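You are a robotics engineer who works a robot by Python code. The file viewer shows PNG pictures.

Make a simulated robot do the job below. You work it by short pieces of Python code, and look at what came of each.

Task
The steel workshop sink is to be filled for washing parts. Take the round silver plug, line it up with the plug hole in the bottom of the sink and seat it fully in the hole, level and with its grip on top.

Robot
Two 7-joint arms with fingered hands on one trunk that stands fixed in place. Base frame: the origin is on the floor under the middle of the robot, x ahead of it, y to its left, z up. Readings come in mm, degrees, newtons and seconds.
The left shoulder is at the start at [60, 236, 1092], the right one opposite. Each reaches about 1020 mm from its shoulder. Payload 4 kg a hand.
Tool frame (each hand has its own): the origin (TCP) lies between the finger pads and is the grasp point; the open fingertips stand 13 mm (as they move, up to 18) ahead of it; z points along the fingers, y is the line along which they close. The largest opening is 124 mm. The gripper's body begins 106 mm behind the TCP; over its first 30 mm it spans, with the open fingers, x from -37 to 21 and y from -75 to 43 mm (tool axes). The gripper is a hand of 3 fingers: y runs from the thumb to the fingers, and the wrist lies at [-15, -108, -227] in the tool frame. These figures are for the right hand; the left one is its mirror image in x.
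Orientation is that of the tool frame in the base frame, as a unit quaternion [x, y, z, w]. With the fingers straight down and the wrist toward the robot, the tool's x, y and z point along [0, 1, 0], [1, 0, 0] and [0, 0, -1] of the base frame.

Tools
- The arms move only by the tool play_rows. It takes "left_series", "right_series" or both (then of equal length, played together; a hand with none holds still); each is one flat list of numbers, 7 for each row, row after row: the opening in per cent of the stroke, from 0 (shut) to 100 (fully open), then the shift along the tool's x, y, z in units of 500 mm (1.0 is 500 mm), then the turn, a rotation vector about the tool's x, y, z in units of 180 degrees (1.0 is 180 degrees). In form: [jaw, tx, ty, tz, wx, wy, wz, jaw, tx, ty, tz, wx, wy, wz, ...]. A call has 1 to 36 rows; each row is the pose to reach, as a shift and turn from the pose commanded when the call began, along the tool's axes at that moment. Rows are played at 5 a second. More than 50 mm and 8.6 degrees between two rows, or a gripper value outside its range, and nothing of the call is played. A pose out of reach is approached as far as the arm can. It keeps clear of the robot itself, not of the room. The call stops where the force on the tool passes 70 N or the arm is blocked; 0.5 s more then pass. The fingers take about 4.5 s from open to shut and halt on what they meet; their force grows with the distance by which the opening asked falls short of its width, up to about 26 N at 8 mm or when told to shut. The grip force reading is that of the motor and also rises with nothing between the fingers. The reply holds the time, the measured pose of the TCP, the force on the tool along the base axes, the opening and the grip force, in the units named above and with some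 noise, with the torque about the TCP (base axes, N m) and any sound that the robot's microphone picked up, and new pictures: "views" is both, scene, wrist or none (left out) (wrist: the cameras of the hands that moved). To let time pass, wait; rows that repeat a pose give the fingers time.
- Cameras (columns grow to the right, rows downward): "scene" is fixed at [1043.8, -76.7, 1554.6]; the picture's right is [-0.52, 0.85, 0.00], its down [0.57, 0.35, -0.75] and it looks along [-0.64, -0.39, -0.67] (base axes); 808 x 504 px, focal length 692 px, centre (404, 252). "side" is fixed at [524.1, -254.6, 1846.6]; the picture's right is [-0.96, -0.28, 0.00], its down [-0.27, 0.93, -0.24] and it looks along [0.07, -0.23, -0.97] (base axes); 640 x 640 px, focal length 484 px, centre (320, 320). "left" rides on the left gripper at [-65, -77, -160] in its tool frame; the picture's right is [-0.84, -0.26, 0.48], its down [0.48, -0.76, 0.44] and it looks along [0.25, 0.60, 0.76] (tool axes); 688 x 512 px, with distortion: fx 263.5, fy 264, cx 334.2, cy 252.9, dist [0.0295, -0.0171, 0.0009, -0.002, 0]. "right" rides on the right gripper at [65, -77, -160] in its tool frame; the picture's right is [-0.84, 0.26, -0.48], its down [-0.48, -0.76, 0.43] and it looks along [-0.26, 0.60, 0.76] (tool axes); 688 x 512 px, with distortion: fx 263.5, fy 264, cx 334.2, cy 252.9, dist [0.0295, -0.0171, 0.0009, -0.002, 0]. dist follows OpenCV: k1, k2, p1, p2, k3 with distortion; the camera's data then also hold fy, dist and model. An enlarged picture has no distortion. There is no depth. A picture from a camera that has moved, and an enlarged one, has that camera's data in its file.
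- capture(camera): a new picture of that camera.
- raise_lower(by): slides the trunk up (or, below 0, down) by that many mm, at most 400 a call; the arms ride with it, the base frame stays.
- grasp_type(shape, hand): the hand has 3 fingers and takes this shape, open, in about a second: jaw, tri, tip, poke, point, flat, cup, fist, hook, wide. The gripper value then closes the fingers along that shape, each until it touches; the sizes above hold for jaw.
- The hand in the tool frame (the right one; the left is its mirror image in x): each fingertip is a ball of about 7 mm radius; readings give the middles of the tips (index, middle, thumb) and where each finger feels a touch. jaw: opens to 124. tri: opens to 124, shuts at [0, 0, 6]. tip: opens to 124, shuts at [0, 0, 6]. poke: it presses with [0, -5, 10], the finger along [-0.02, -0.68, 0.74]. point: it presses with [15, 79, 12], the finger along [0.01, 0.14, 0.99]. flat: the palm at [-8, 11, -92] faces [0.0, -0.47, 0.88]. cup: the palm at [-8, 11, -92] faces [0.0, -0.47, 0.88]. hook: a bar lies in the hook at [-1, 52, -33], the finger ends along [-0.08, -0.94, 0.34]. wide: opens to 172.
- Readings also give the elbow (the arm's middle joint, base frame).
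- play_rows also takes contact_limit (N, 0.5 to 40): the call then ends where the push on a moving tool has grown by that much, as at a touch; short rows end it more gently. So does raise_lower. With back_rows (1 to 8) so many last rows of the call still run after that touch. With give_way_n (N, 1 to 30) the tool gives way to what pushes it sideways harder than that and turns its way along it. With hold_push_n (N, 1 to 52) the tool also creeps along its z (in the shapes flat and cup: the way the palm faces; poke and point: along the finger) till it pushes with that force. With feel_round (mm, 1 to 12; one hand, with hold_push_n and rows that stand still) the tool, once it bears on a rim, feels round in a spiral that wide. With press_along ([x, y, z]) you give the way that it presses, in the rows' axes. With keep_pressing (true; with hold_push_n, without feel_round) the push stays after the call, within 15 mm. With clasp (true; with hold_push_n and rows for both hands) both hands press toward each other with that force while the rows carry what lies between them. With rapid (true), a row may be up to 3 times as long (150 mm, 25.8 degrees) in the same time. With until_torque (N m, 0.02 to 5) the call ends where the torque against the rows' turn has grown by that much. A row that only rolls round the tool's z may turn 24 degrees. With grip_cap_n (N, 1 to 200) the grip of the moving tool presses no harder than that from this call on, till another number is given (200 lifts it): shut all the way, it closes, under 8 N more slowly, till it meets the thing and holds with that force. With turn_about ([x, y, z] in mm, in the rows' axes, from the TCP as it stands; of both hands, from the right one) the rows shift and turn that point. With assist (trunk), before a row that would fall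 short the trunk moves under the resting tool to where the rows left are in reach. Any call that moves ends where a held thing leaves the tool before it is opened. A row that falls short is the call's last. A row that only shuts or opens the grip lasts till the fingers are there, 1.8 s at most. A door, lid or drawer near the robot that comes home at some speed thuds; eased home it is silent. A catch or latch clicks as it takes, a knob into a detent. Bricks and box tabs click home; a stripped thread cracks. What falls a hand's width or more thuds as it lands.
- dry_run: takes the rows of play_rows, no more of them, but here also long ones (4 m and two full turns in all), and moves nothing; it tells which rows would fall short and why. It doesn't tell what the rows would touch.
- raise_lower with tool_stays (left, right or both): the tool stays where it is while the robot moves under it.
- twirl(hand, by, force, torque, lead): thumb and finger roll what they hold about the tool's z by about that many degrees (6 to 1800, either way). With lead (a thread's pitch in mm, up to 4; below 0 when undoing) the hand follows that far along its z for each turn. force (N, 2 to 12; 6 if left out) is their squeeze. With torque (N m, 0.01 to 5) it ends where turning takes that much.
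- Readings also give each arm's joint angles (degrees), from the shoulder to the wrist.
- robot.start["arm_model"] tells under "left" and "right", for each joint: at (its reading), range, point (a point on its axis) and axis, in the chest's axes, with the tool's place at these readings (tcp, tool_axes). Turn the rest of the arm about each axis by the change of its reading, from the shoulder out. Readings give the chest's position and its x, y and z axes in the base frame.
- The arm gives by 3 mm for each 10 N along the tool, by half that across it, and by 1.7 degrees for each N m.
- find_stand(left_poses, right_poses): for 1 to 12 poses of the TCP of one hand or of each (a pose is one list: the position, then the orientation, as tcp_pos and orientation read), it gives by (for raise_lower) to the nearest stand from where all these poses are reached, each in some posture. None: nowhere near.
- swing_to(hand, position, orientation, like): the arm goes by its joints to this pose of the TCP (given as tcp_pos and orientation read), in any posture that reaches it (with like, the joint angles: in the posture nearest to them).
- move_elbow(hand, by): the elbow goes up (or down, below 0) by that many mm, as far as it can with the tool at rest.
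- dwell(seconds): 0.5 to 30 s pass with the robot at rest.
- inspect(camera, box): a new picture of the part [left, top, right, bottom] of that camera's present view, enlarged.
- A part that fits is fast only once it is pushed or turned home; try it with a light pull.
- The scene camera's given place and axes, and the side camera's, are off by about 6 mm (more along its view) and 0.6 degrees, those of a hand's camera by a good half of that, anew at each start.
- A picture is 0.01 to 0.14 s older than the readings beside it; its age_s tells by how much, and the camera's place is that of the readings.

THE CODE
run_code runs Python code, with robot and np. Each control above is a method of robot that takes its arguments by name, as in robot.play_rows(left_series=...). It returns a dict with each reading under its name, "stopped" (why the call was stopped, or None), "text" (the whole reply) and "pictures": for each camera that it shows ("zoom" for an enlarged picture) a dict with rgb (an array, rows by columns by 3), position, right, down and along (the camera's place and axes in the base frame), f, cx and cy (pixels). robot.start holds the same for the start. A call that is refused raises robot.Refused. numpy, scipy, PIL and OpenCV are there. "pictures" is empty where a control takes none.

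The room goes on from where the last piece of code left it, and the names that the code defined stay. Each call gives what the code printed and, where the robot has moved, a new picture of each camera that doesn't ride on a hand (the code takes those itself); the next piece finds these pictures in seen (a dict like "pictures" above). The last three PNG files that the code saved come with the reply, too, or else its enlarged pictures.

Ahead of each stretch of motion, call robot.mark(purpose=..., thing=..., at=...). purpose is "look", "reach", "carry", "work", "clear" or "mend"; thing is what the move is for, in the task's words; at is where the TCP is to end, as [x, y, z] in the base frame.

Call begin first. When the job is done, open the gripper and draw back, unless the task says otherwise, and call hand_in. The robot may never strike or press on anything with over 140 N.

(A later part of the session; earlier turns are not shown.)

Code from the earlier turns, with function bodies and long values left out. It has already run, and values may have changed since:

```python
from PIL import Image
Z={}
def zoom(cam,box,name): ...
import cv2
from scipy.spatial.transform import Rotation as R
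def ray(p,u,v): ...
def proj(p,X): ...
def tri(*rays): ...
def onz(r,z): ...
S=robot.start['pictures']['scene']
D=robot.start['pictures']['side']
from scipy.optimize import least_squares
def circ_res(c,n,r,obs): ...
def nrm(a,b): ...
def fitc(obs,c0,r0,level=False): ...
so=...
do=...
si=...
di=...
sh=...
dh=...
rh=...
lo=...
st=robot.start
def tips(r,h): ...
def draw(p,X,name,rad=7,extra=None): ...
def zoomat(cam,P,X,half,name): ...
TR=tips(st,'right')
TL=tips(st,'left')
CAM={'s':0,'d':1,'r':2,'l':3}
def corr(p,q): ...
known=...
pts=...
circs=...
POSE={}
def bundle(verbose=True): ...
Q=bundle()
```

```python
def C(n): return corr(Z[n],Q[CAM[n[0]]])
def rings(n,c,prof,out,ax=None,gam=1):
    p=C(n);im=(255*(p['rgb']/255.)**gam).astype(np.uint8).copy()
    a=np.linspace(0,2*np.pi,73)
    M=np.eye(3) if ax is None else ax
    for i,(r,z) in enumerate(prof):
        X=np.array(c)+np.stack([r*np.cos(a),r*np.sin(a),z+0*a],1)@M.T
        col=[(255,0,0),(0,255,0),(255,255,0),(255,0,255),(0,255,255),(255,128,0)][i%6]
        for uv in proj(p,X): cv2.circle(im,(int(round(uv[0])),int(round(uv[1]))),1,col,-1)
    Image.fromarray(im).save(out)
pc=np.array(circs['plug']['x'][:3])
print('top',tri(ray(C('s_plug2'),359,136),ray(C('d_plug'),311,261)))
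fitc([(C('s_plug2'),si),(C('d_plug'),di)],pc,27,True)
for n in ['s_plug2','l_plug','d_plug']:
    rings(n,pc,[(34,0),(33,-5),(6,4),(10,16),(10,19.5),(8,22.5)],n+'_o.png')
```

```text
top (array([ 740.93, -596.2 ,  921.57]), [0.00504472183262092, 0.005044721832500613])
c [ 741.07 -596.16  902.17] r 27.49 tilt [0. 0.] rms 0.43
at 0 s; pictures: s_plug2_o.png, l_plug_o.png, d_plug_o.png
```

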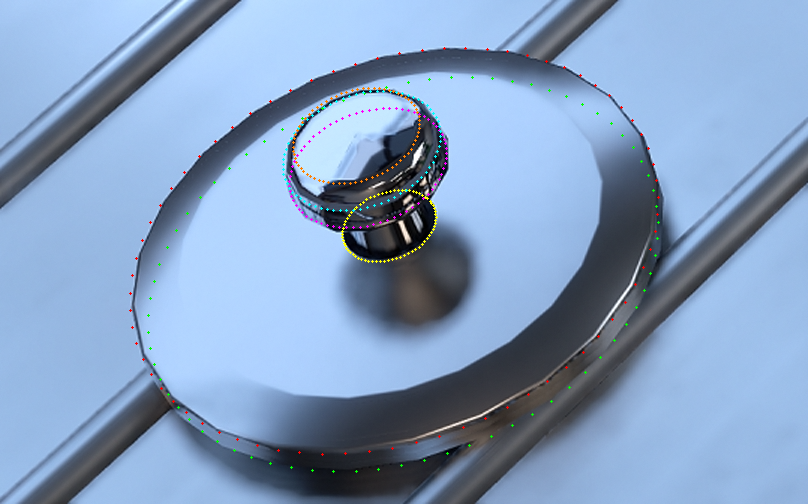

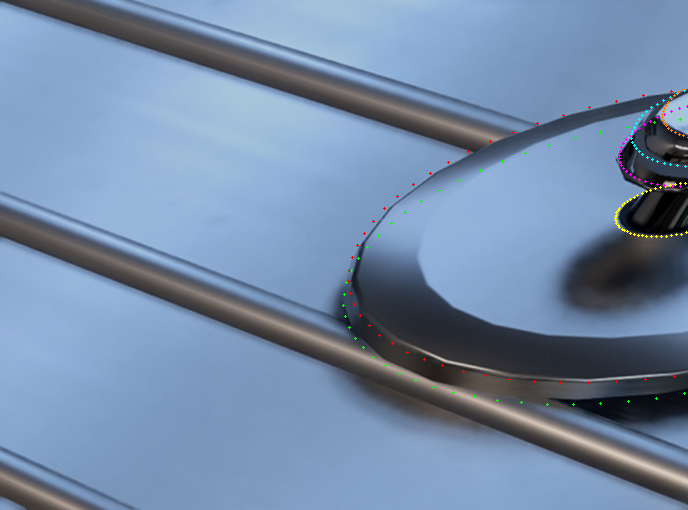

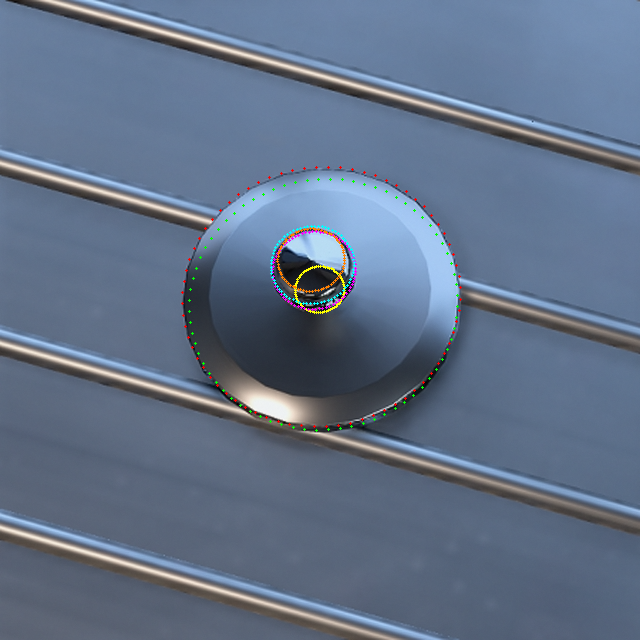

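```python
def Rd(psi):
    a=np.radians(psi)
    return R.from_matrix(np.array([[-np.sin(a),np.cos(a),0],[np.cos(a),np.sin(a),0],[0,0,-1]]).T)
cmd={'p':np.array(st['right_tcp_pos'],float),'R':R.from_quat(st['right_orientation']),'j':100.}
def torows(path):
    out=[]
    for p,Rr,j in path:
        t=cmd['R'].inv().apply(np.array(p)-cmd['p'])/500
        w=(cmd['R'].inv()*Rr).as_rotvec()/np.pi
        out+=[float(j)]+[float(a) for a in t]+[float(a) for a in w]
    return out
for p1,p2 in [(-25,-50),(-15,-40)]:
    path=[((741,-596,975),Rd(p1),45),((741,-596,923),Rd(p1),45),((741,-596,980),Rd(p1),10),((400,-700,980),Rd((p1+p2)/2),10),((222,-745,800),Rd(p2),10),((222,-745,625),Rd(p2),10)]
    print(robot.dry_run(right_series=torows(path))['text'])
Sc=corr(S,Q[0]);Dc=corr(D,Q[1])
for n,uv in {'bl':(128,180),'back right':(325,53),'fr':(526,108),'fl':(365,283),'front mid':(450,200),'back mid':(225,115),'left mid':(240,238),'right mid':(480,92)}.items():
    print(n,onz(ray(Sc,*uv),898))
print('spout1',tri(ray(Sc,217,93),ray(Dc,513,157)))
```

```text
every row is in reach
right fingertips at the last pose, as now bent (base frame): [[273.0, -792.0, 622.0], [260.0, -803.0, 622.0], [178.0, -692.0, 624.0]]
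every row is in reach
right fingertips at the last pose, as now bent (base frame): [[280.0, -783.0, 622.0], [270.0, -796.0, 622.0], [169.0, -700.0, 624.0]]
bl [ 491.52 -946.03  898.  ]
back right [ -45.78 -945.57  898.  ]
fr [ -53.39 -487.1   898.  ]
fl [ 491.51 -482.31  898.  ]
front mid [ 268.19 -472.67  898.  ]
back mid [ 255.69 -951.89  898.  ]
left mid [ 507.81 -691.92  898.  ]
right mid [ -63.77 -588.1   898.  ]
spout1 (array([ 313.55, -893.82,  985.68]), [1.8177499888839603, 1.817749988884037])
at 0 s; pictures: scene, side
```

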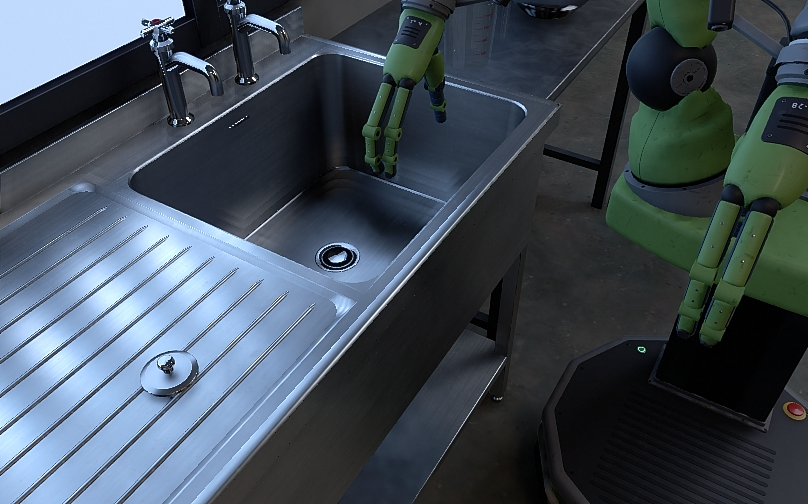

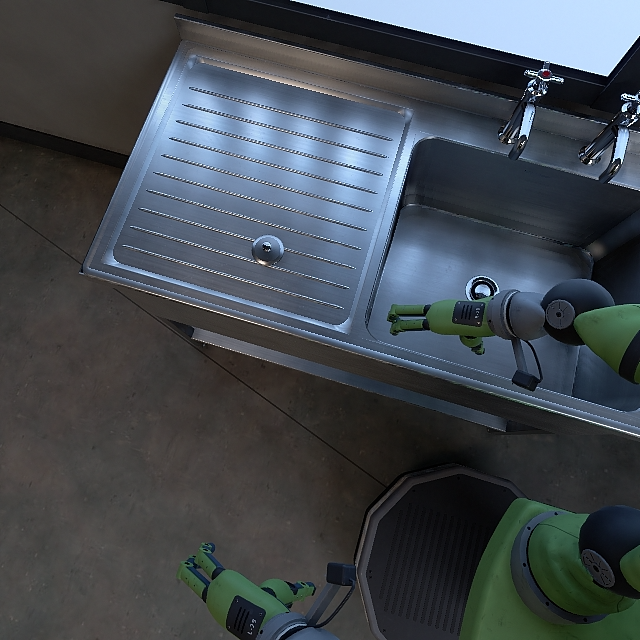

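```python
from scipy.spatial.transform import Slerp
from scipy.special import comb
def bez(ctrl,R1,j1,n,jlin=True):
    P=np.array([cmd['p']]+[np.array(c,float) for c in ctrl]);m=len(P)-1
    u=np.linspace(0,1,400)
    B=sum(comb(m,i)*(u**i*(1-u)**(m-i))[:,None]*P[i] for i in range(m+1))
    L=np.r_[0,np.cumsum(np.linalg.norm(np.diff(B,axis=0),axis=1))]
    sl=Slerp([0,1],R.concatenate([cmd['R'],R1]))
    path=[]
    for k in range(1,n+1):
        t=k/n;s=(1-np.cos(np.pi*t))/2
        p=np.array([np.interp(s*L[-1],L,B[:,i]) for i in range(3)]) if L[-1]>1e-6 else P[-1]
        path.append((p,sl(min(1,s)),cmd['j']+(j1-cmd['j'])*t if jlin else j1))
    return path
def show(r):
    print('\n'.join(l for l in r['text'].split('\n') if not l.startswith('left_')))
def play(path,**kw):
    global last
    r=robot.play_rows(right_series=torows(path),**kw);last=r
    if r['stopped'] is None:
        cmd['p'],cmd['R'],cmd['j']=np.array(path[-1][0],float),path[-1][1],path[-1][2]
    else:
        cmd['p'],cmd['R'],cmd['j']=np.array(r['right_tcp_pos'],float),R.from_quat(r['right_orientation']),path[-1][2]
    show(r);return r
robot.mark(purpose='reach',thing='round silver plug',at=[741,-596,923])
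r=play(bez([(690,-578,1050),(741,-596.3,955)],Rd(-25),34,16),views='wrist')
p=r['pictures']['right'];Z['r1']=p;POSE['r1']='r1';Image.fromarray(p['rgb']).save('r1.png')
r1=r;T1=tips(r,'right')
zoomat('right',p,pc+[0,0,15],70,'r1_plug');POSE['r1_plug']='r1'
prof=[(34,0),(27.5,3),(6,4),(10,16),(10,19.5),(8,22.5)]
rings('r1_plug',pc,prof,'r1_plug_o.png')
zoomat('scene',S,[pc,T1[0]],55,'s1');draw(C('s1'),T1,'s1')
```

```text
time: 4.8
right_tcp_pos: [740.2, -594.7, 956.7]
right_orientation: [0.842, 0.54, -0.003, 0.001]
right_wrist_force: [0.2, 0.0, -0.1]
right_wrist_torque: [-0.01, 0.01, 0.02]
right_opening: 42.9
right_grasp_force: 0.0
right_shape: jaw
right_fingertips: [[8.0, 27.9, 4.7], [-9.4, 29.4, 4.9], [-0.7, -29.0, 6.9]]
right_joint angles: [32.6, 37.9, 11.9, 72.8, -44.6, 28.8, 23.7]
right_elbow: [295.1, -464.6, 1314.2]
right joints allow a turn about the tool's z of: [90.0, -70.0]
trunk travel left (down, up): [-455.0, 135.0]
chest position: [1.3, -2.0, 1090.3]
chest axes: [[1.0, 0.0, -0.002], [0.0, 1.0, 0.0014], [0.002, -0.0014, 1.0]]
s1 [343.88 253.02] 28.505052633041824
s1 [315.8  210.84] 28.132021135483654
s1 [555.77 139.03] 27.43161264036631
at 5 s; pictures: scene, side, r1.png, r1_plug_o.png, s1.png
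```

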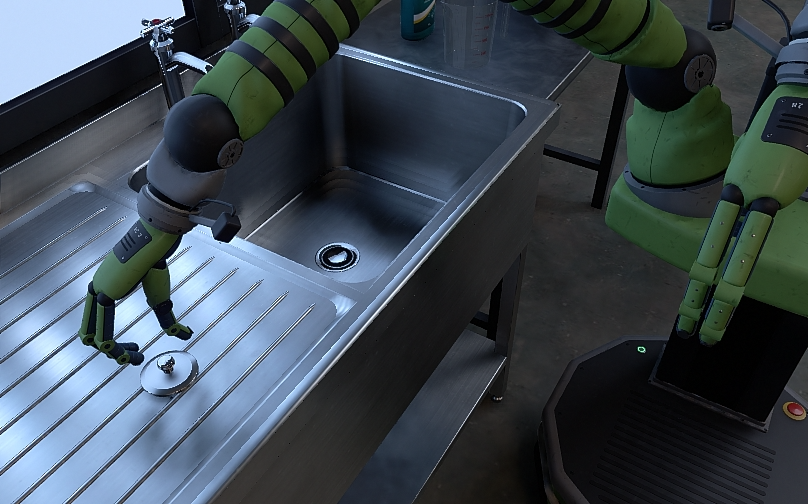

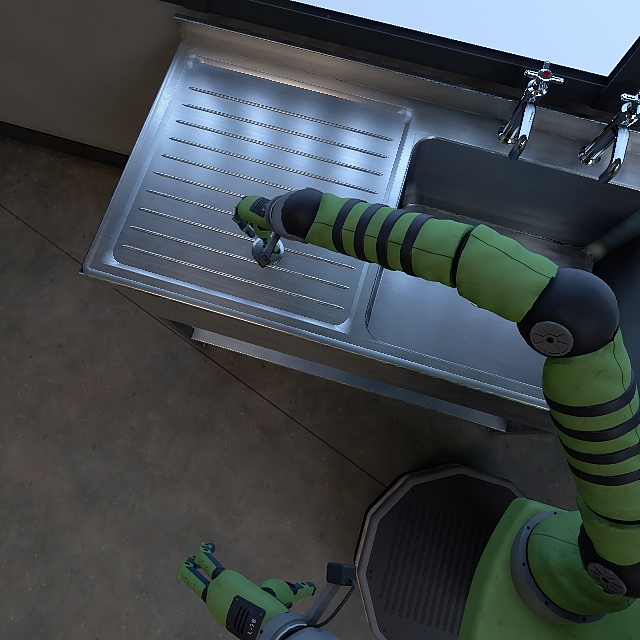

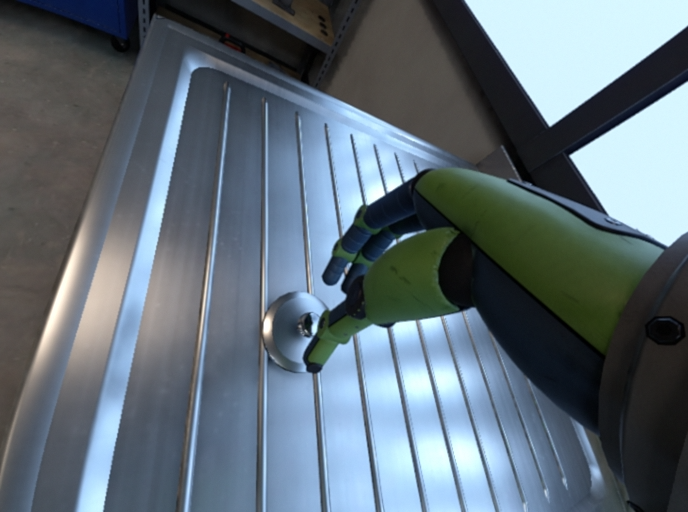

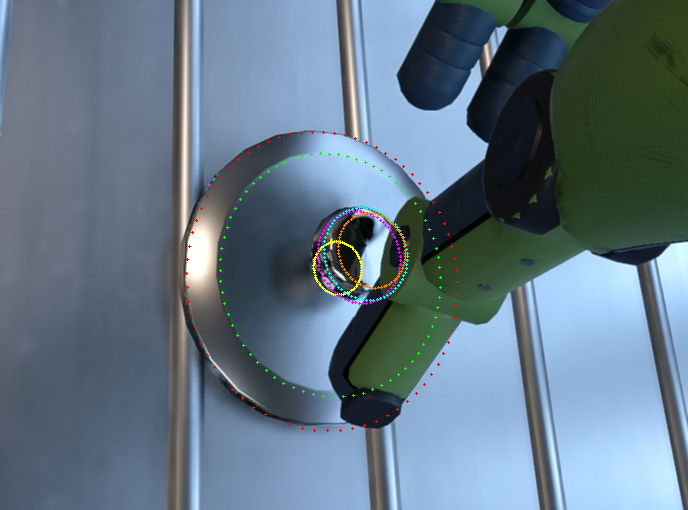

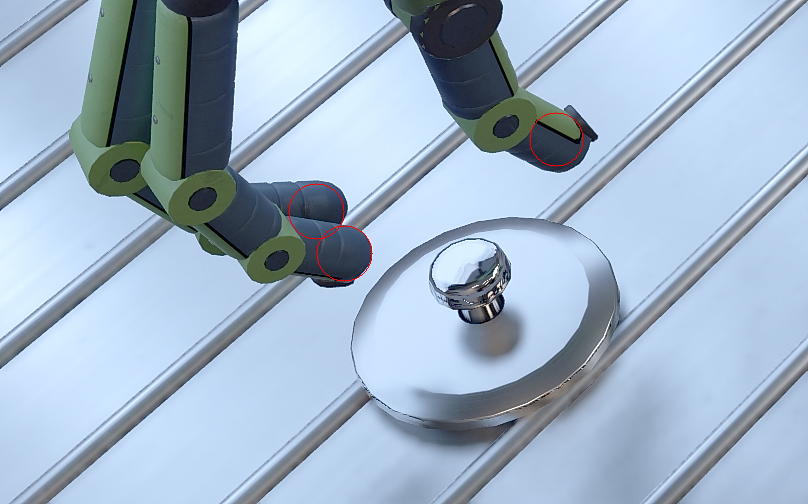

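```python
zoomat('side',D,[pc,T1[0]],35,'d1');draw(C('d1'),T1,'d1')
pl=robot.capture(camera='left')['pictures']['left']
print(proj(pl,T1))
zoomat('scene',S,T1[2:],28,'s1t');draw(C('s1t'),T1,'s1t')
zoomat('right',Z['r1'],T1[[0,2]],70,'r1f');POSE['r1f']='r1';draw(C('r1f'),T1,'r1f')
for i in range(4):
    rr=robot.capture(camera='right');print(rr.get('right_tcp_pos'),rr.get('right_orientation'),rr['pictures']['right']['position'],rr.get('time'))
```

```text
d1 [263.9  280.12] 32.16594234764025
d1 [313.4  220.37] 32.051203801217845
d1 [484.79 416.34] 32.35275068035723
[[689.63  45.41]
 [701.22  42.69]
 [714.94  71.41]]
s1t [ 11.87 541.28] 56.060417851586614
s1t [-43.36 458.33] 55.326782945027155
s1t [428.59 317.11] 53.9493010856334
r1f [387.11 108.48] 34.09096765331405
r1f [457.75 141.24] 33.186923131192124
r1f [335.87 402.06] 40.16553638640429
None None [ 698.  -503.5 1115.8] None
None None [ 698.  -503.5 1115.8] None
None None [ 698.  -503.5 1115.8] None
None None [ 698.  -503.5 1115.8] None
at 5 s; pictures: d1.png, s1t.png, r1f.png
```

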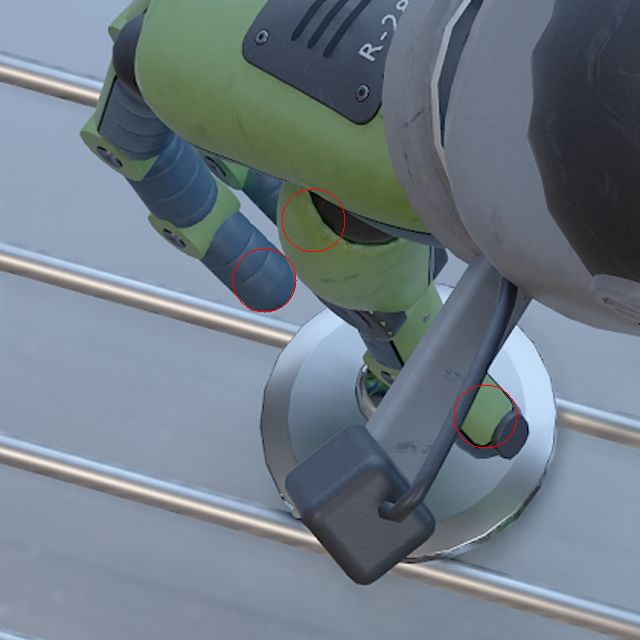

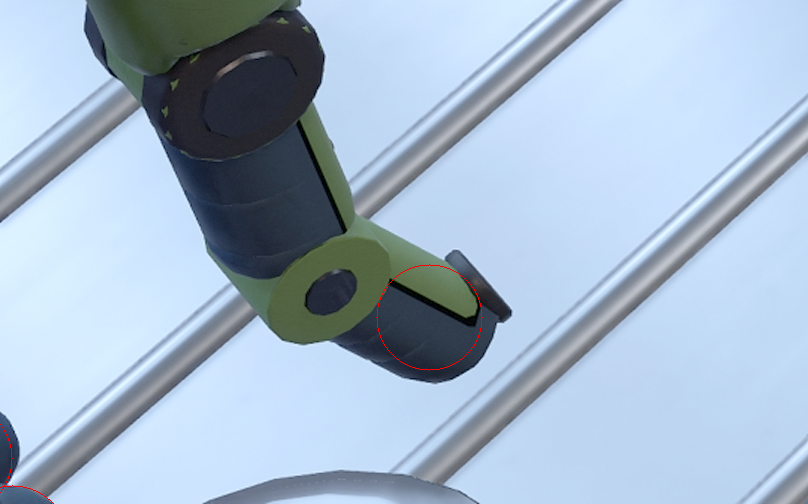

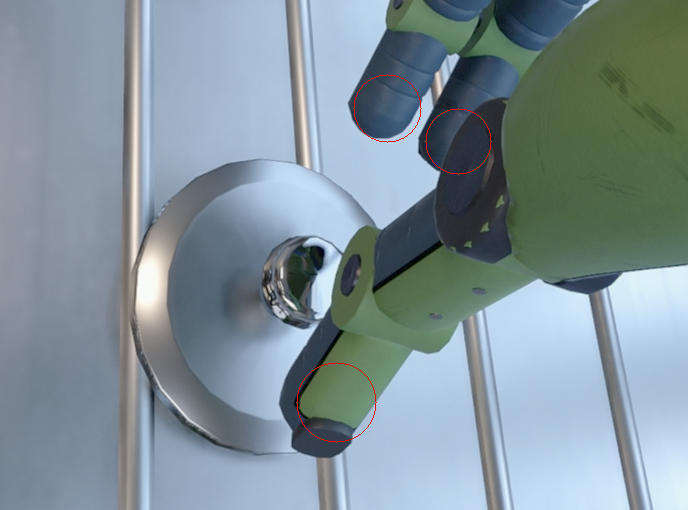

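```python
def totool(r,X): return R.from_quat(r['right_orientation']).inv().apply(np.array(X)-r['right_tcp_pos'])
for n,a,b in [('IP cap',('s1t',331,292),('r1f',350,274)),('MCP cap',('s1t',250,93),('r1f',476,168)),('nail',('s1t',481,283),('r1f',321,440)),('idx DIP cap',('s1',276,260),('d1',173,237)),('idx PIP cap',('s1',202,199),('d1',108,158))]:
    X,e=tri(ray(C(a[0]),*a[1:]),ray(C(b[0]),*b[1:]));print(n,totool(r1,X),e)
ro=[(132,300),(136,262),(148,230),(168,200),(197,176),(225,163),(262,159),(300,165),(335,181),(360,203),(137,345),(155,388),(185,422),(222,445),(262,453)]
circs['plug']['obs'].append(('r1f',ro))
known+= [('s1',T1[0],(344,252),.8),('d1',T1[0],(264,280),.8),('r1f',T1[0],(384,104),.7)]
Q=bundle()
```

```text
IP cap [ 13.14 -17.1  -18.08] [0.416155139031265, 0.4161551390312503]
MCP cap [ 17.03 -14.8  -59.05] [0.054982745073791944, 0.05498274507354134]
nail [  1.21 -36.41   3.27] [0.24595648005973533, 0.24595648005984463]
idx DIP cap [ 17.21  42.7  -12.01] [0.14704128187375834, 0.14704128187373286]
idx PIP cap [ 19.83  51.91 -42.79] [0.36372801598077736, 0.36372801598074683]
s_tr [-0.61 -0.22]
s_tr [-1.09 -0.04]
s_tr [-0.07 -0.14]
d_tr [-0.63 -0.04]
d_tr [0.52 1.5 ]
d_tl [0.35 0.22]
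d_tl [ 0.73 -0.52]
s_tl [0.31 0.5 ]
s_tl [0.16 0.46]
r_tf [0.38 0.01]
r_tf [ 0.41 -0.1 ]
r_tt [-1.08  0.58]
s1 [0.15 0.06]
d1 [-0.16  0.24]
r1f [ 0.06 -0.37]
a1 [ 553.78 -520.17  892.3 ] [ 0.45 -0.07 -0.39 -0.27  0.11  0.2 ]
a2 [ 553.57 -565.28  892.31] [ 0.28  0.08 -0.05 -0.12  0.18 -0.  ]
a3 [ 553.7  -610.29  892.29] [ 0.2   0.01 -0.07 -0.19]
a4 [ 553.62 -655.4   892.3 ] [ 0.1  -0.04 -0.07 -0.08]
a10 [ 553.73 -926.01  892.13] [ 0.    0.23  0.14 -0.04]
a9 [ 553.8  -881.04  892.23] [ 0.    0.06  0.04 -0.01]
a8 [ 553.65 -835.78  892.22] [ 0.04  0.08  0.03 -0.05]
a7 [ 553.9  -790.52  892.31] [ 0.03 -0.06 -0.06 -0.02]
a6 [ 553.77 -745.55  892.28] [-0.   -0.02 -0.01  0.01]
b1 [1042.25 -521.33  888.06] [-0.1   0.06  0.12  0.02]
b2 [1042.15 -566.44  888.32] [-0.09  0.05  0.1   0.02]
b3 [1042.12 -611.73  888.25] [ 0.11 -0.06 -0.12 -0.03]
b4 [1042.13 -656.67  888.43] [ 0.24 -0.12 -0.25 -0.08]
plug s_plug2 rms 0.28 mean -0.06
plug d_plug rms 0.29 mean 0.08
plug l_plug rms 0.26 mean -0.03
plug r1f rms 0.22 mean 0.00
plug [ 741.2  -596.18  899.09   33.92] [ 0.5  -0.42] sd [0.42 0.6  0.89]
hole s_hole rms 0.26 mean -0.01
hole d_hole rms 0.33 mean 0.06
hole r_hole rms 0.21 mean -0.05
hole [ 222.44 -744.59  617.09   45.95] [0. 0.] sd [1.43 1.88 2.63]
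[[-0.96 -2.97  4.21  0.22 -0.14  0.21]
 [ 1.44 -3.52  1.75  0.08 -0.22 -0.2 ]
 [-2.27  1.01  2.84 -0.07 -0.21 -0.28]
 [-0.71 -0.61  3.36  0.06 -0.09  0.05]]
cost 19.491614628820493 251
at 5 s; pictures: none, as the robot has not moved
```

```python
robot.mark(purpose='reach',thing='round silver plug',at=[739.5,-594.7,919])
path=bez([(740.3,-596.2,917.6)],Rd(-25),27,6)
pe=path[-1][0]
path+=[(pe,Rd(-25),0)]*2
r=play(path,grip_cap_n=14,views='wrist')
def snap(r,tag,X,hs=40,hr=70,gam=.8):
    p=robot.capture(camera='right')['pictures']['right'];Z['r'+tag]=p;POSE['r'+tag]=tag
    zoomat('right',p,X,hr,'r'+tag+'z');POSE['r'+tag+'z']=tag
    zoomat('scene',S,X,hs,'s'+tag+'z')
    for n in ['r'+tag+'z','s'+tag+'z']:
        Image.fromarray((255*(Z[n]['rgb']/255.)**gam).astype(np.uint8)).save(n+'.png')
r2=r;pc=np.array(circs['plug']['x'][:3])
snap(r,'2',pc+[0,0,12])
```

```text
time: 8.4
right_tcp_pos: [740.2, -594.4, 918.7]
right_orientation: [0.842, 0.54, -0.003, 0.001]
right_wrist_force: [0.5, 0.6, -0.6]
right_mean force: [-0.2, 0.26, 0.04]
right_wrist_torque: [0.06, 0.0, 0.02]
right_opening: 0.0
right_grasp_force: 3.5
right_shape: jaw
right_fingertips: [[8.5, 3.3, 5.5], [-8.9, 5.9, 4.9], [-0.6, -3.8, 7.3]]
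right_joint angles: [32.0, 40.2, 9.2, 73.9, -46.0, 24.8, 26.0]
right_elbow: [304.3, -468.4, 1301.2]
right joints allow a turn about the tool's z of: [90.0, -70.0]
trunk travel left (down, up): [-455.0, 135.0]
chest position: [1.4, -2.0, 1090.3]
chest axes: [[1.0, 0.0, -0.0021], [0.0, 1.0, 0.0014], [0.0021, -0.0014, 1.0]]
at 8 s; pictures: scene, side, r2z.png, s2z.png
```

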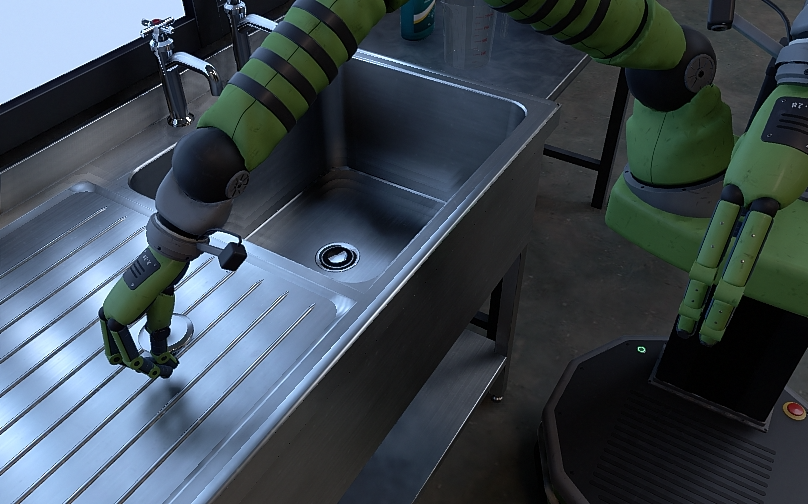

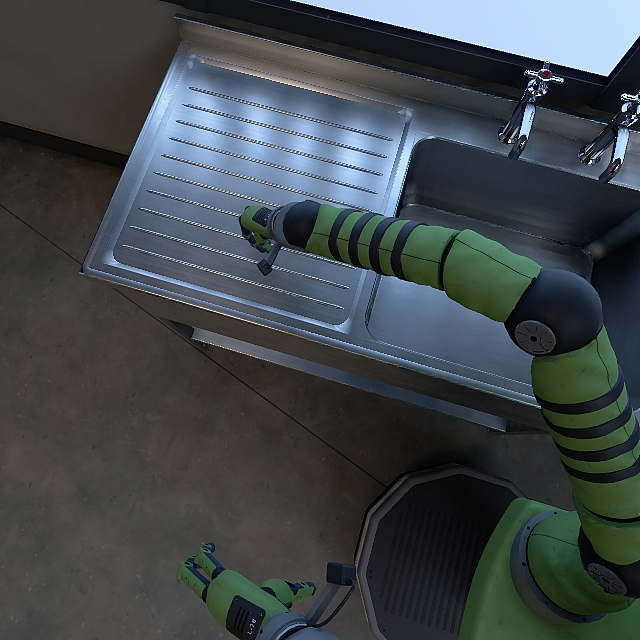

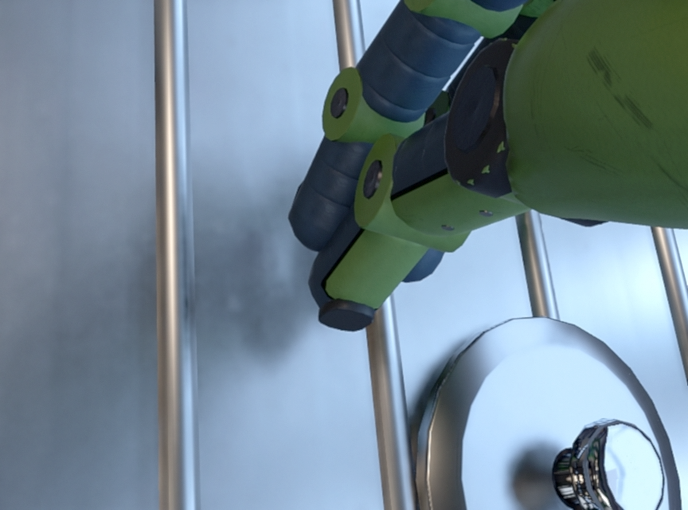

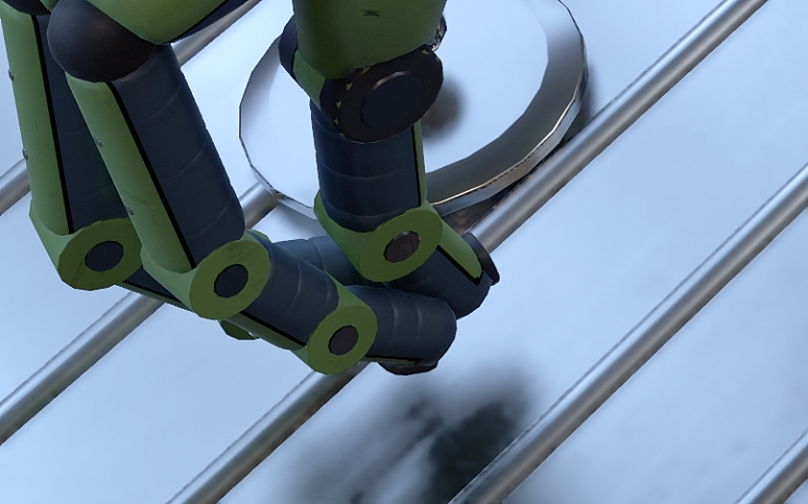

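```python
X,e=tri(ray(C('s2z'),400,246),ray(C('r2z'),372,178));print('IP',totool(r2,X),e)
g=onz(ray(C('r2z'),632,470),921.5);print(g)
zoomat('right',Z['r2'],g-[0,0,18],52,'r2p');POSE['r2p']='2'
zoomat('scene',S,g-[0,0,18],32,'s2p')
zoomat('side',D,g-[0,0,18],35,'d2p')
for n in ['r2p','s2p','d2p']: Image.fromarray(Z[n]['rgb']).save(n+'.png')
```

```text
IP [ 11.44   2.81 -19.83] [0.2730077036142492, 0.273007703614401]
[ 698.01 -645.48  921.5 ]
at 8 s; pictures: r2p.png, s2p.png, d2p.png
```

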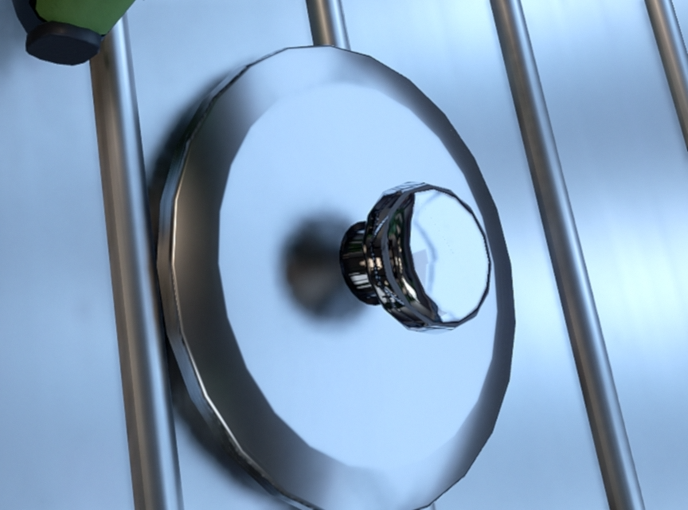

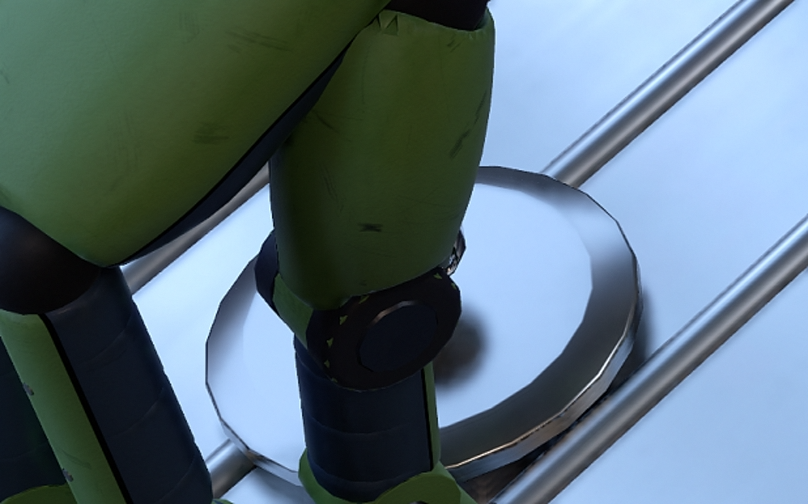

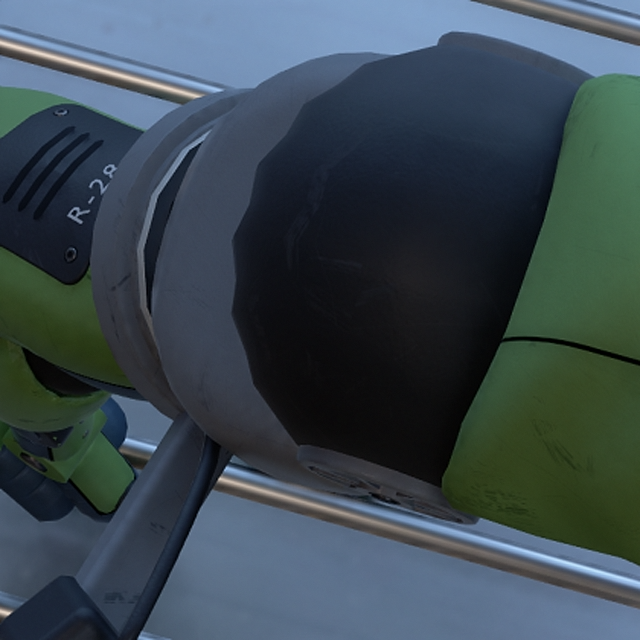

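```python
ro2=[(325,45),(286,48),(248,66),(216,98),(190,142),(176,196),(171,256),(178,318),(197,379),(228,435),(266,480),(366,56),(407,82),(445,121),(478,170),(512,262),(515,322),(508,380),(492,434),(466,477)]
so2=[(205,380),(206,345),(221,302),(250,262),(221,422),(254,456),(497,166),(545,174),(586,192),(619,222),(637,260),(640,298),(629,339),(603,379),(565,414),(519,443),(469,464)]
x=fitc([(C('r2p'),ro2),(C('s2p'),so2)],(698,-645,899),34)
x2=fitc([(C('r2p'),ro2),(C('s2p'),so2)],(698,-645,899),34,True)
pc2=x2[:3]
rings('r2p',pc2,[(34,0),(27.5,3),(5.5,4),(10,15),(10,19),(8,22)],'r2p_o.png')
im=Image.fromarray((255*(Z['r2p']['rgb'][160:350,310:520]/255.)**.6).astype(np.uint8)).resize((840,760),Image.BICUBIC);im.save('k.png')
```

```text
c [ 697.38 -647.2   897.87] r 34.09 tilt [ 0.4  -0.72] rms 0.30
c [ 697.37 -647.09  897.99] r 33.91 tilt [0. 0.] rms 0.34
at 8 s; pictures: r2p_o.png, k.png
```

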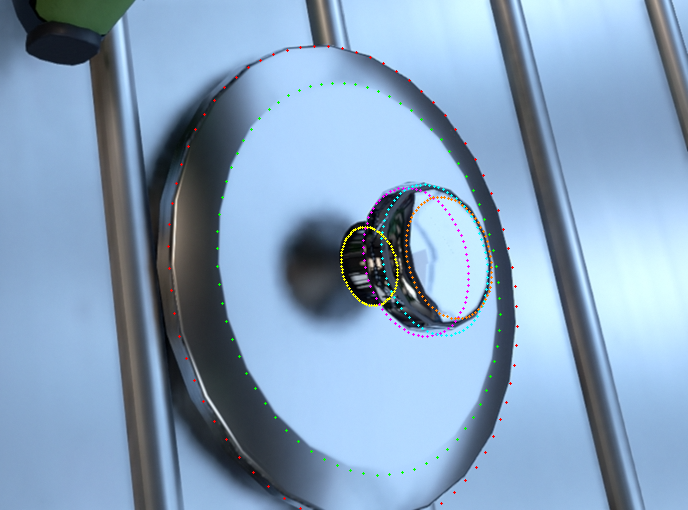

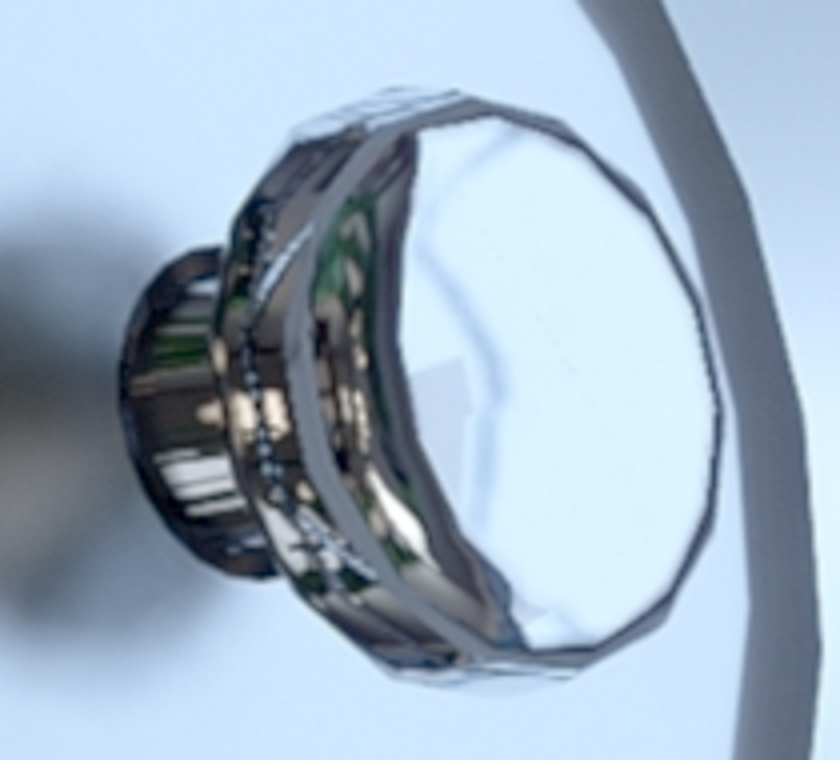

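```python
Rg=Rd(-25)*R.from_rotvec([np.radians(2.5),0,0])
print('finger/thumb heights',Rg.apply([[0,16,5],[0,-16,7.1]]))
bias=np.array([-0.45,1.7,1.4])   # measured minus commanded
tcp=np.array([697.4,-647.1,915.3])-Rg.apply([-0.2,3.4,1.0]);tcp[2]=916.6
print(tcp)
robot.mark(purpose='mend',thing='round silver plug',at=[float(a) for a in tcp])
g=tcp-bias
path=bez([(cmd['p'][0]-3,cmd['p'][1]-3,945),(g[0],g[1],962),g],Rg,27,12)
path=[(p,Rr,min(27,27*(i+1)/6)) for i,(p,Rr,j) in enumerate(path)]
r=play(path,grip_cap_n=4);r3=r
snap(r,'3',pc2+[0,0,12],hs=32,hr=60)
T3=tips(r,'right');print(T3,totool(r,pc2+[0,0,17.3]))
draw(C('s3z'),T3,'s3z');draw(C('r3z'),T3,'r3z')
```

```text
finger/thumb heights [[ 14.29  -6.66  -5.69]
 [-14.77   6.89  -6.4 ]]
[ 694.45 -645.5   916.6 ]
time: 11.3
right_tcp_pos: [695.1, -645.1, 917.7]
right_orientation: [0.842, 0.538, -0.013, -0.017]
right_wrist_force: [0.3, -0.1, 0.0]
right_wrist_torque: [-0.03, -0.03, -0.01]
right_opening: 33.3
right_grasp_force: 0.0
right_shape: jaw
right_fingertips: [[7.6, 23.3, 4.6], [-8.7, 24.7, 5.0], [0.3, -24.0, 7.7]]
right_joint angles: [40.6, 38.6, 14.3, 74.0, -40.3, 27.2, 15.3]
right_elbow: [278.8, -498.2, 1300.2]
right joints allow a turn about the tool's z of: [100.0, -70.0]
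trunk travel left (down, up): [-455.0, 135.0]
chest position: [1.2, -2.2, 1090.3]
chest axes: [[1.0, 0.0, -0.0019], [0.0, 1.0, 0.0015], [0.0019, -0.0015, 1.0]]
[[ 719.23 -647.92  912.08]
 [ 713.64 -663.29  911.68]
 [ 673.16 -634.64  911.03]] [-0.85  3.    2.29]
s3z [311.34 378.42] 44.55255382769703
s3z [270.15 319.55] 44.04243618074229
s3z [586.72 231.39] 43.29433676770869
r3z [361.03 125.27] 40.15997453372729
r3z [438.65 161.41] 39.11927134450721
r3z [306.38 409.83] 45.69903553983947
at 11 s; pictures: scene, side, s3z.png, r3z.png
```

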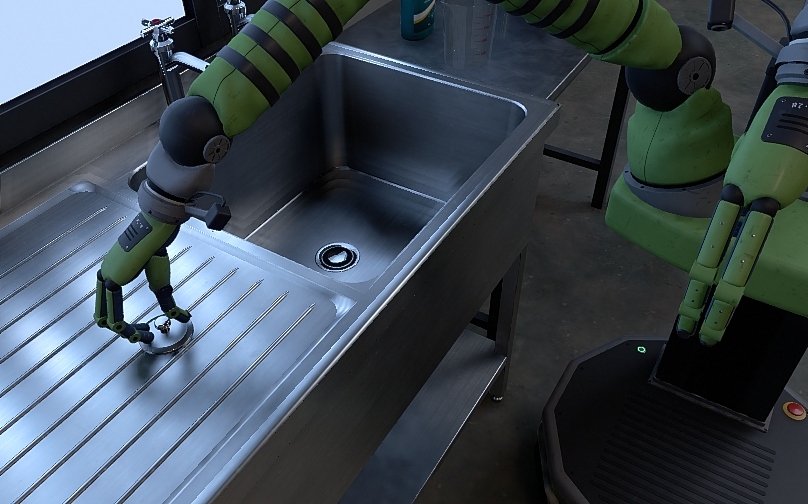

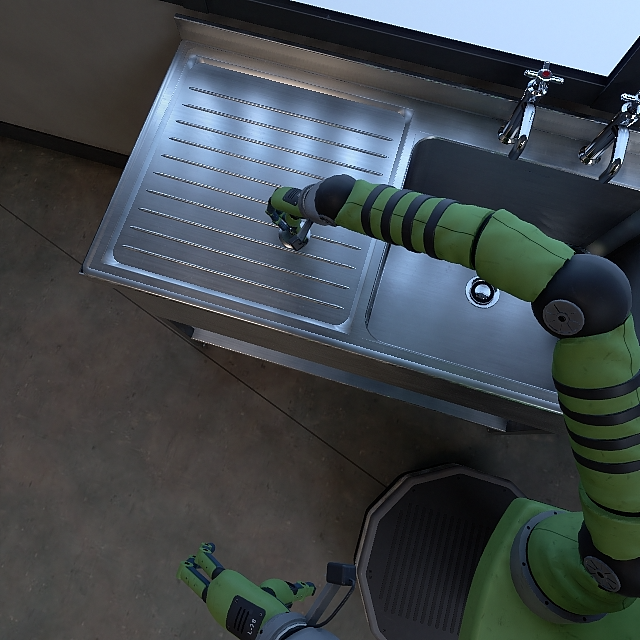

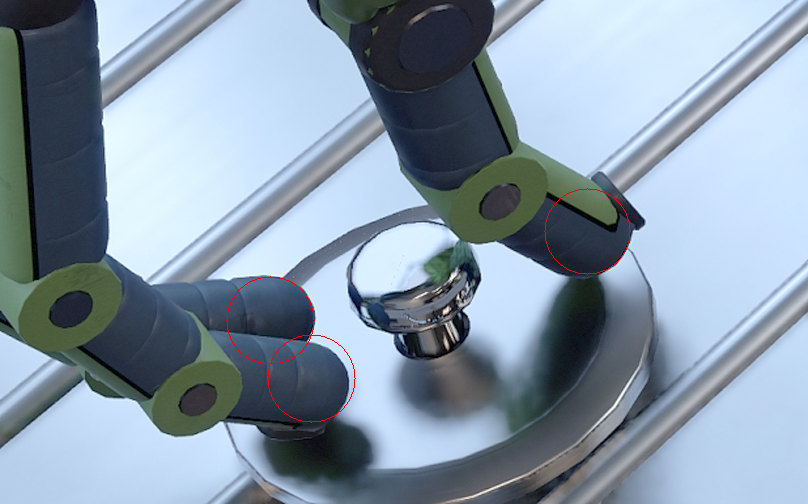

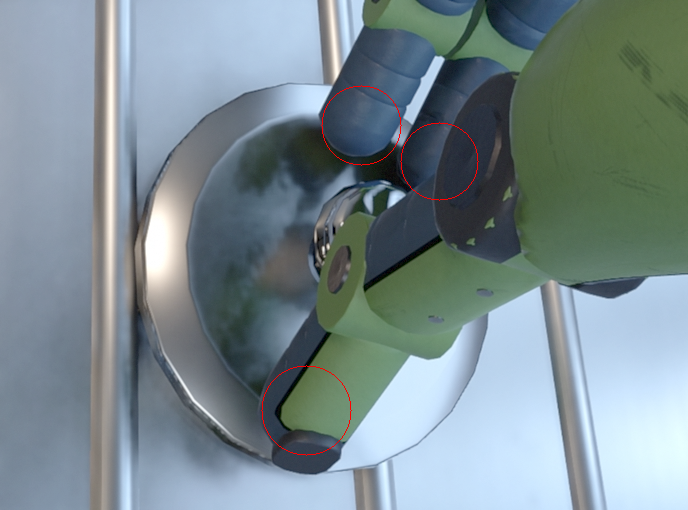

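```python
ro3=[(289,83),(246,91),(207,113),(173,151),(151,197),(143,248),(147,302),(166,353),(197,402),(238,440),(375,467),(417,446),(452,410),(476,365),(487,320)]
so3=[(430,206),(370,220),(303,259),(228,428),(243,468),(638,258),(651,290),(652,334),(635,378),(603,421),(558,461),(505,493)]
x=fitc([(C('r3z'),ro3),(C('s3z'),so3)],pc2,34,True)
print(totool(r3,x[:3]+[0,0,17.3]))
X,e=tri(ray(C('s3z'),499,202),ray(C('r3z'),339,269));print('IP',totool(r3,X),e)
X,e=tri(ray(C('s3z'),620,200),ray(C('r3z'),306,452));print('nail',totool(r3,X),e)
X,e=tri(ray(C('s3z'),307,381),ray(C('r3z'),360,117));print('idx',totool(r3,X),e)
X,e=tri(ray(C('s3z'),272,318),ray(C('r3z'),440,157));print('mid',totool(r3,X),e)
zoom('side',[450,258,514,322],'d_hole2')
zoomat('side',D,pc2+[0,0,10],30,'d3');draw(C('d3'),T3,'d3')
```

```text
c [ 698.15 -646.5   898.88] r 33.81 tilt [0. 0.] rms 0.42
[0.02 3.42 1.37]
IP [ 11.67 -12.17 -17.34] [0.15021011442557114, 0.15021011442536855]
nail [ -0.52 -30.53   5.07] [0.12187767953855848, 0.1218776795386218]
idx [ 8.61 24.09  3.68] [0.023647943764997872, 0.023647943764984816]
mid [-7.85 24.55  3.67] [0.3020873414446952, 0.3020873414445203]
d_hole2 (640, 640, 3) {'position': array([ 524.1, -254.6, 1846.6]), 'right': array([-0.96, -0.28,  0.  ]), 'down': array([-0.27,  0.93, -0.24]), 'along': array([ 0.07, -0.23, -0.97]), 'f': 4841.5, 'cx': -1300.0, 'cy': 620.0, 'age_s': 0.087}
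d3 [230.64 306.96] 35.81155180072713
d3 [281.61 245.78] 35.68734110620825
d3 [436.35 432.  ] 36.00031363786244
at 11 s; pictures: d_hole2.png, d3.png
```

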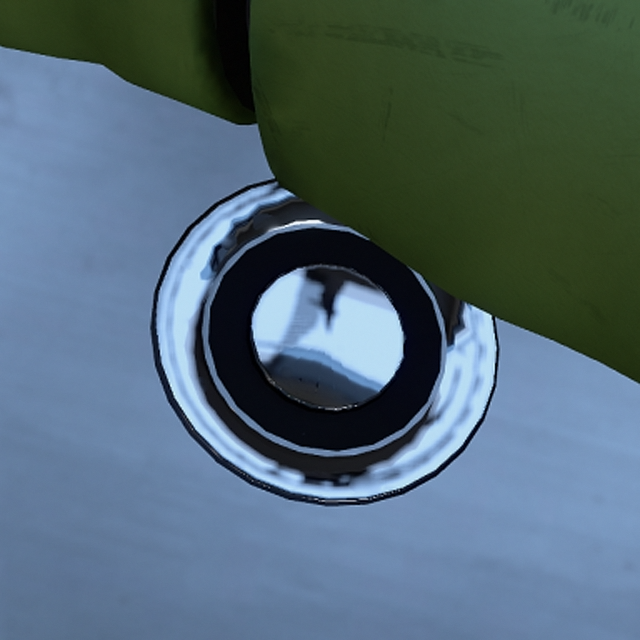

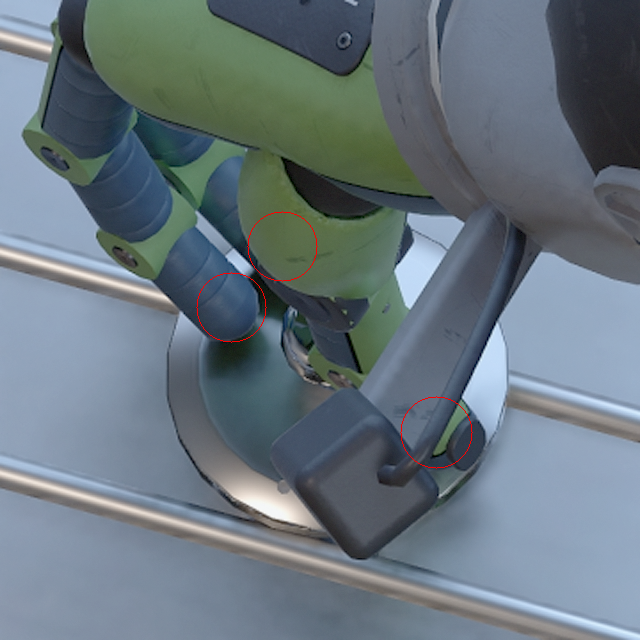

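```python
robot.mark(purpose='reach',thing='round silver plug',at=[695,-645,916.8])
g=cmd['p']+[0,0,-0.9]
r=play([(g,Rg,24),(g,Rg,12.5),(g,Rg,12.5)],grip_cap_n=4);r4=r
snap(r,'4',pc2+[0,0,12],hs=32,hr=60)
```

```text
time: 12.7
right_tcp_pos: [694.1, -645.3, 916.3]
right_orientation: [0.842, 0.538, -0.013, -0.017]
right_wrist_force: [1.3, 0.1, 1.1]
right_mean force: [-0.42, 0.13, 0.41]
right_wrist_torque: [0.01, -0.03, 0.03]
right_opening: 21.4
right_grasp_force: 3.7
right_shape: jaw
right_fingertips: [[8.0, 18.9, 4.2], [-8.5, 18.5, 4.7], [-0.2, -17.4, 8.1]]
right_touch: [[6.0, 13.4, 3.7], [-6.8, 13.8, 3.4], [0.7, -5.7, -4.1]]
right_joint angles: [40.7, 38.7, 14.2, 74.0, -40.3, 27.0, 15.3]
right_elbow: [278.8, -498.2, 1300.2]
right joints allow a turn about the tool's z of: [100.0, -70.0]
trunk travel left (down, up): [-455.0, 135.0]
chest position: [1.2, -2.1, 1090.3]
chest axes: [[1.0, 0.0, -0.002], [0.0, 1.0, 0.0015], [0.002, -0.0015, 1.0]]
at 13 s; pictures: scene, side, r4z.png, s4z.png
```

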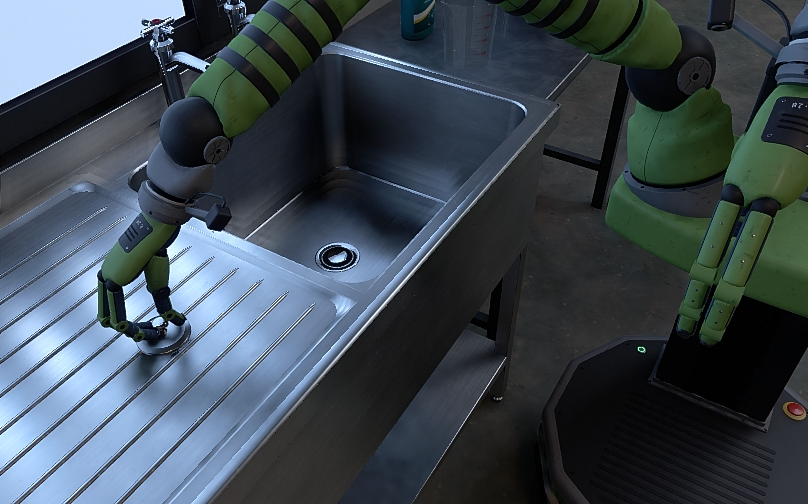

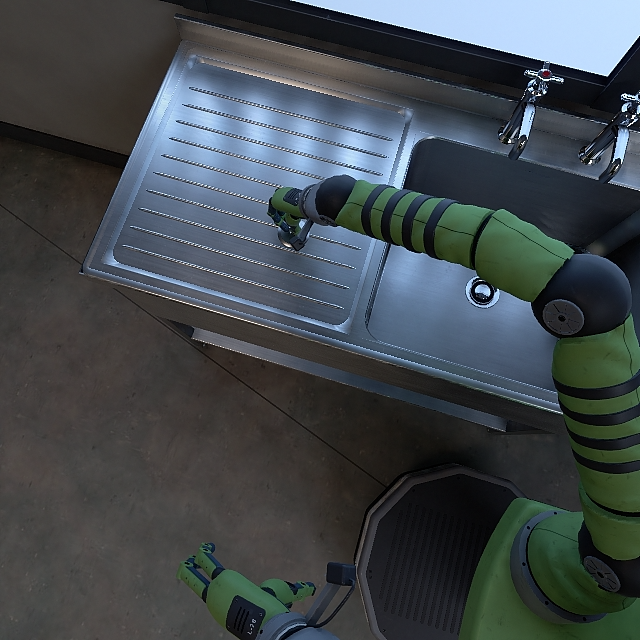

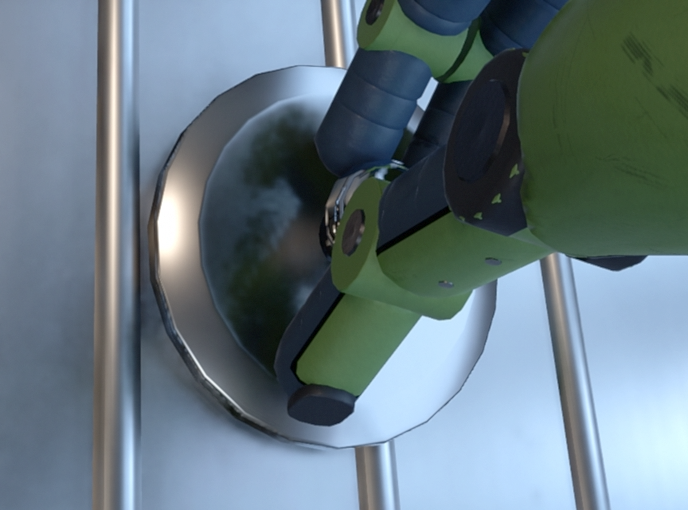

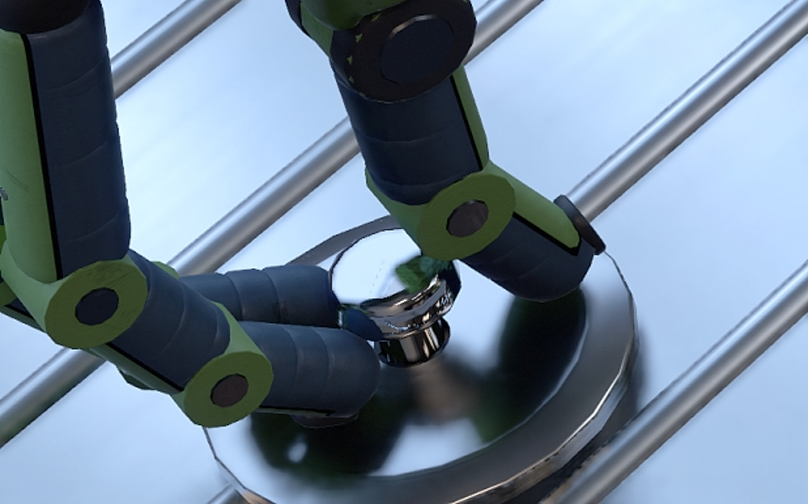

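```python
robot.mark(purpose='carry',thing='round silver plug',at=[222,-745,640])
g=cmd['p']+[-4,-1,32]
r=play(bez([cmd['p']+[0,0,20],g],Rg,12.5,6));r5=r
snap(r,'5',pc2+[-4,-1,38],hs=36,hr=62)
```

```text
time: 14.8
right_tcp_pos: [691.5, -646.6, 949.2]
right_orientation: [0.842, 0.538, -0.013, -0.017]
right_wrist_force: [0.6, 0.2, -1.1]
right_wrist_torque: [0.01, 0.01, 0.0]
right_opening: 21.4
right_grasp_force: 4.0
right_shape: jaw
right_fingertips: [[8.0, 18.9, 4.2], [-8.7, 17.6, 5.6], [-0.2, -17.4, 8.1]]
right_touch: [[5.6, 13.7, 2.8], [-6.6, 13.2, 2.8], [1.2, -5.8, -4.2]]
right_joint angles: [42.1, 36.3, 17.4, 74.0, -40.8, 30.2, 15.0]
right_elbow: [266.2, -499.9, 1312.7]
right joints allow a turn about the tool's z of: [100.0, -70.0]
trunk travel left (down, up): [-455.0, 135.0]
chest position: [1.2, -2.3, 1089.9]
chest axes: [[1.0, 0.0, -0.0019], [0.0, 1.0, 0.0016], [0.0019, -0.0016, 1.0]]
at 15 s; pictures: scene, side, r5z.png, s5z.png
```

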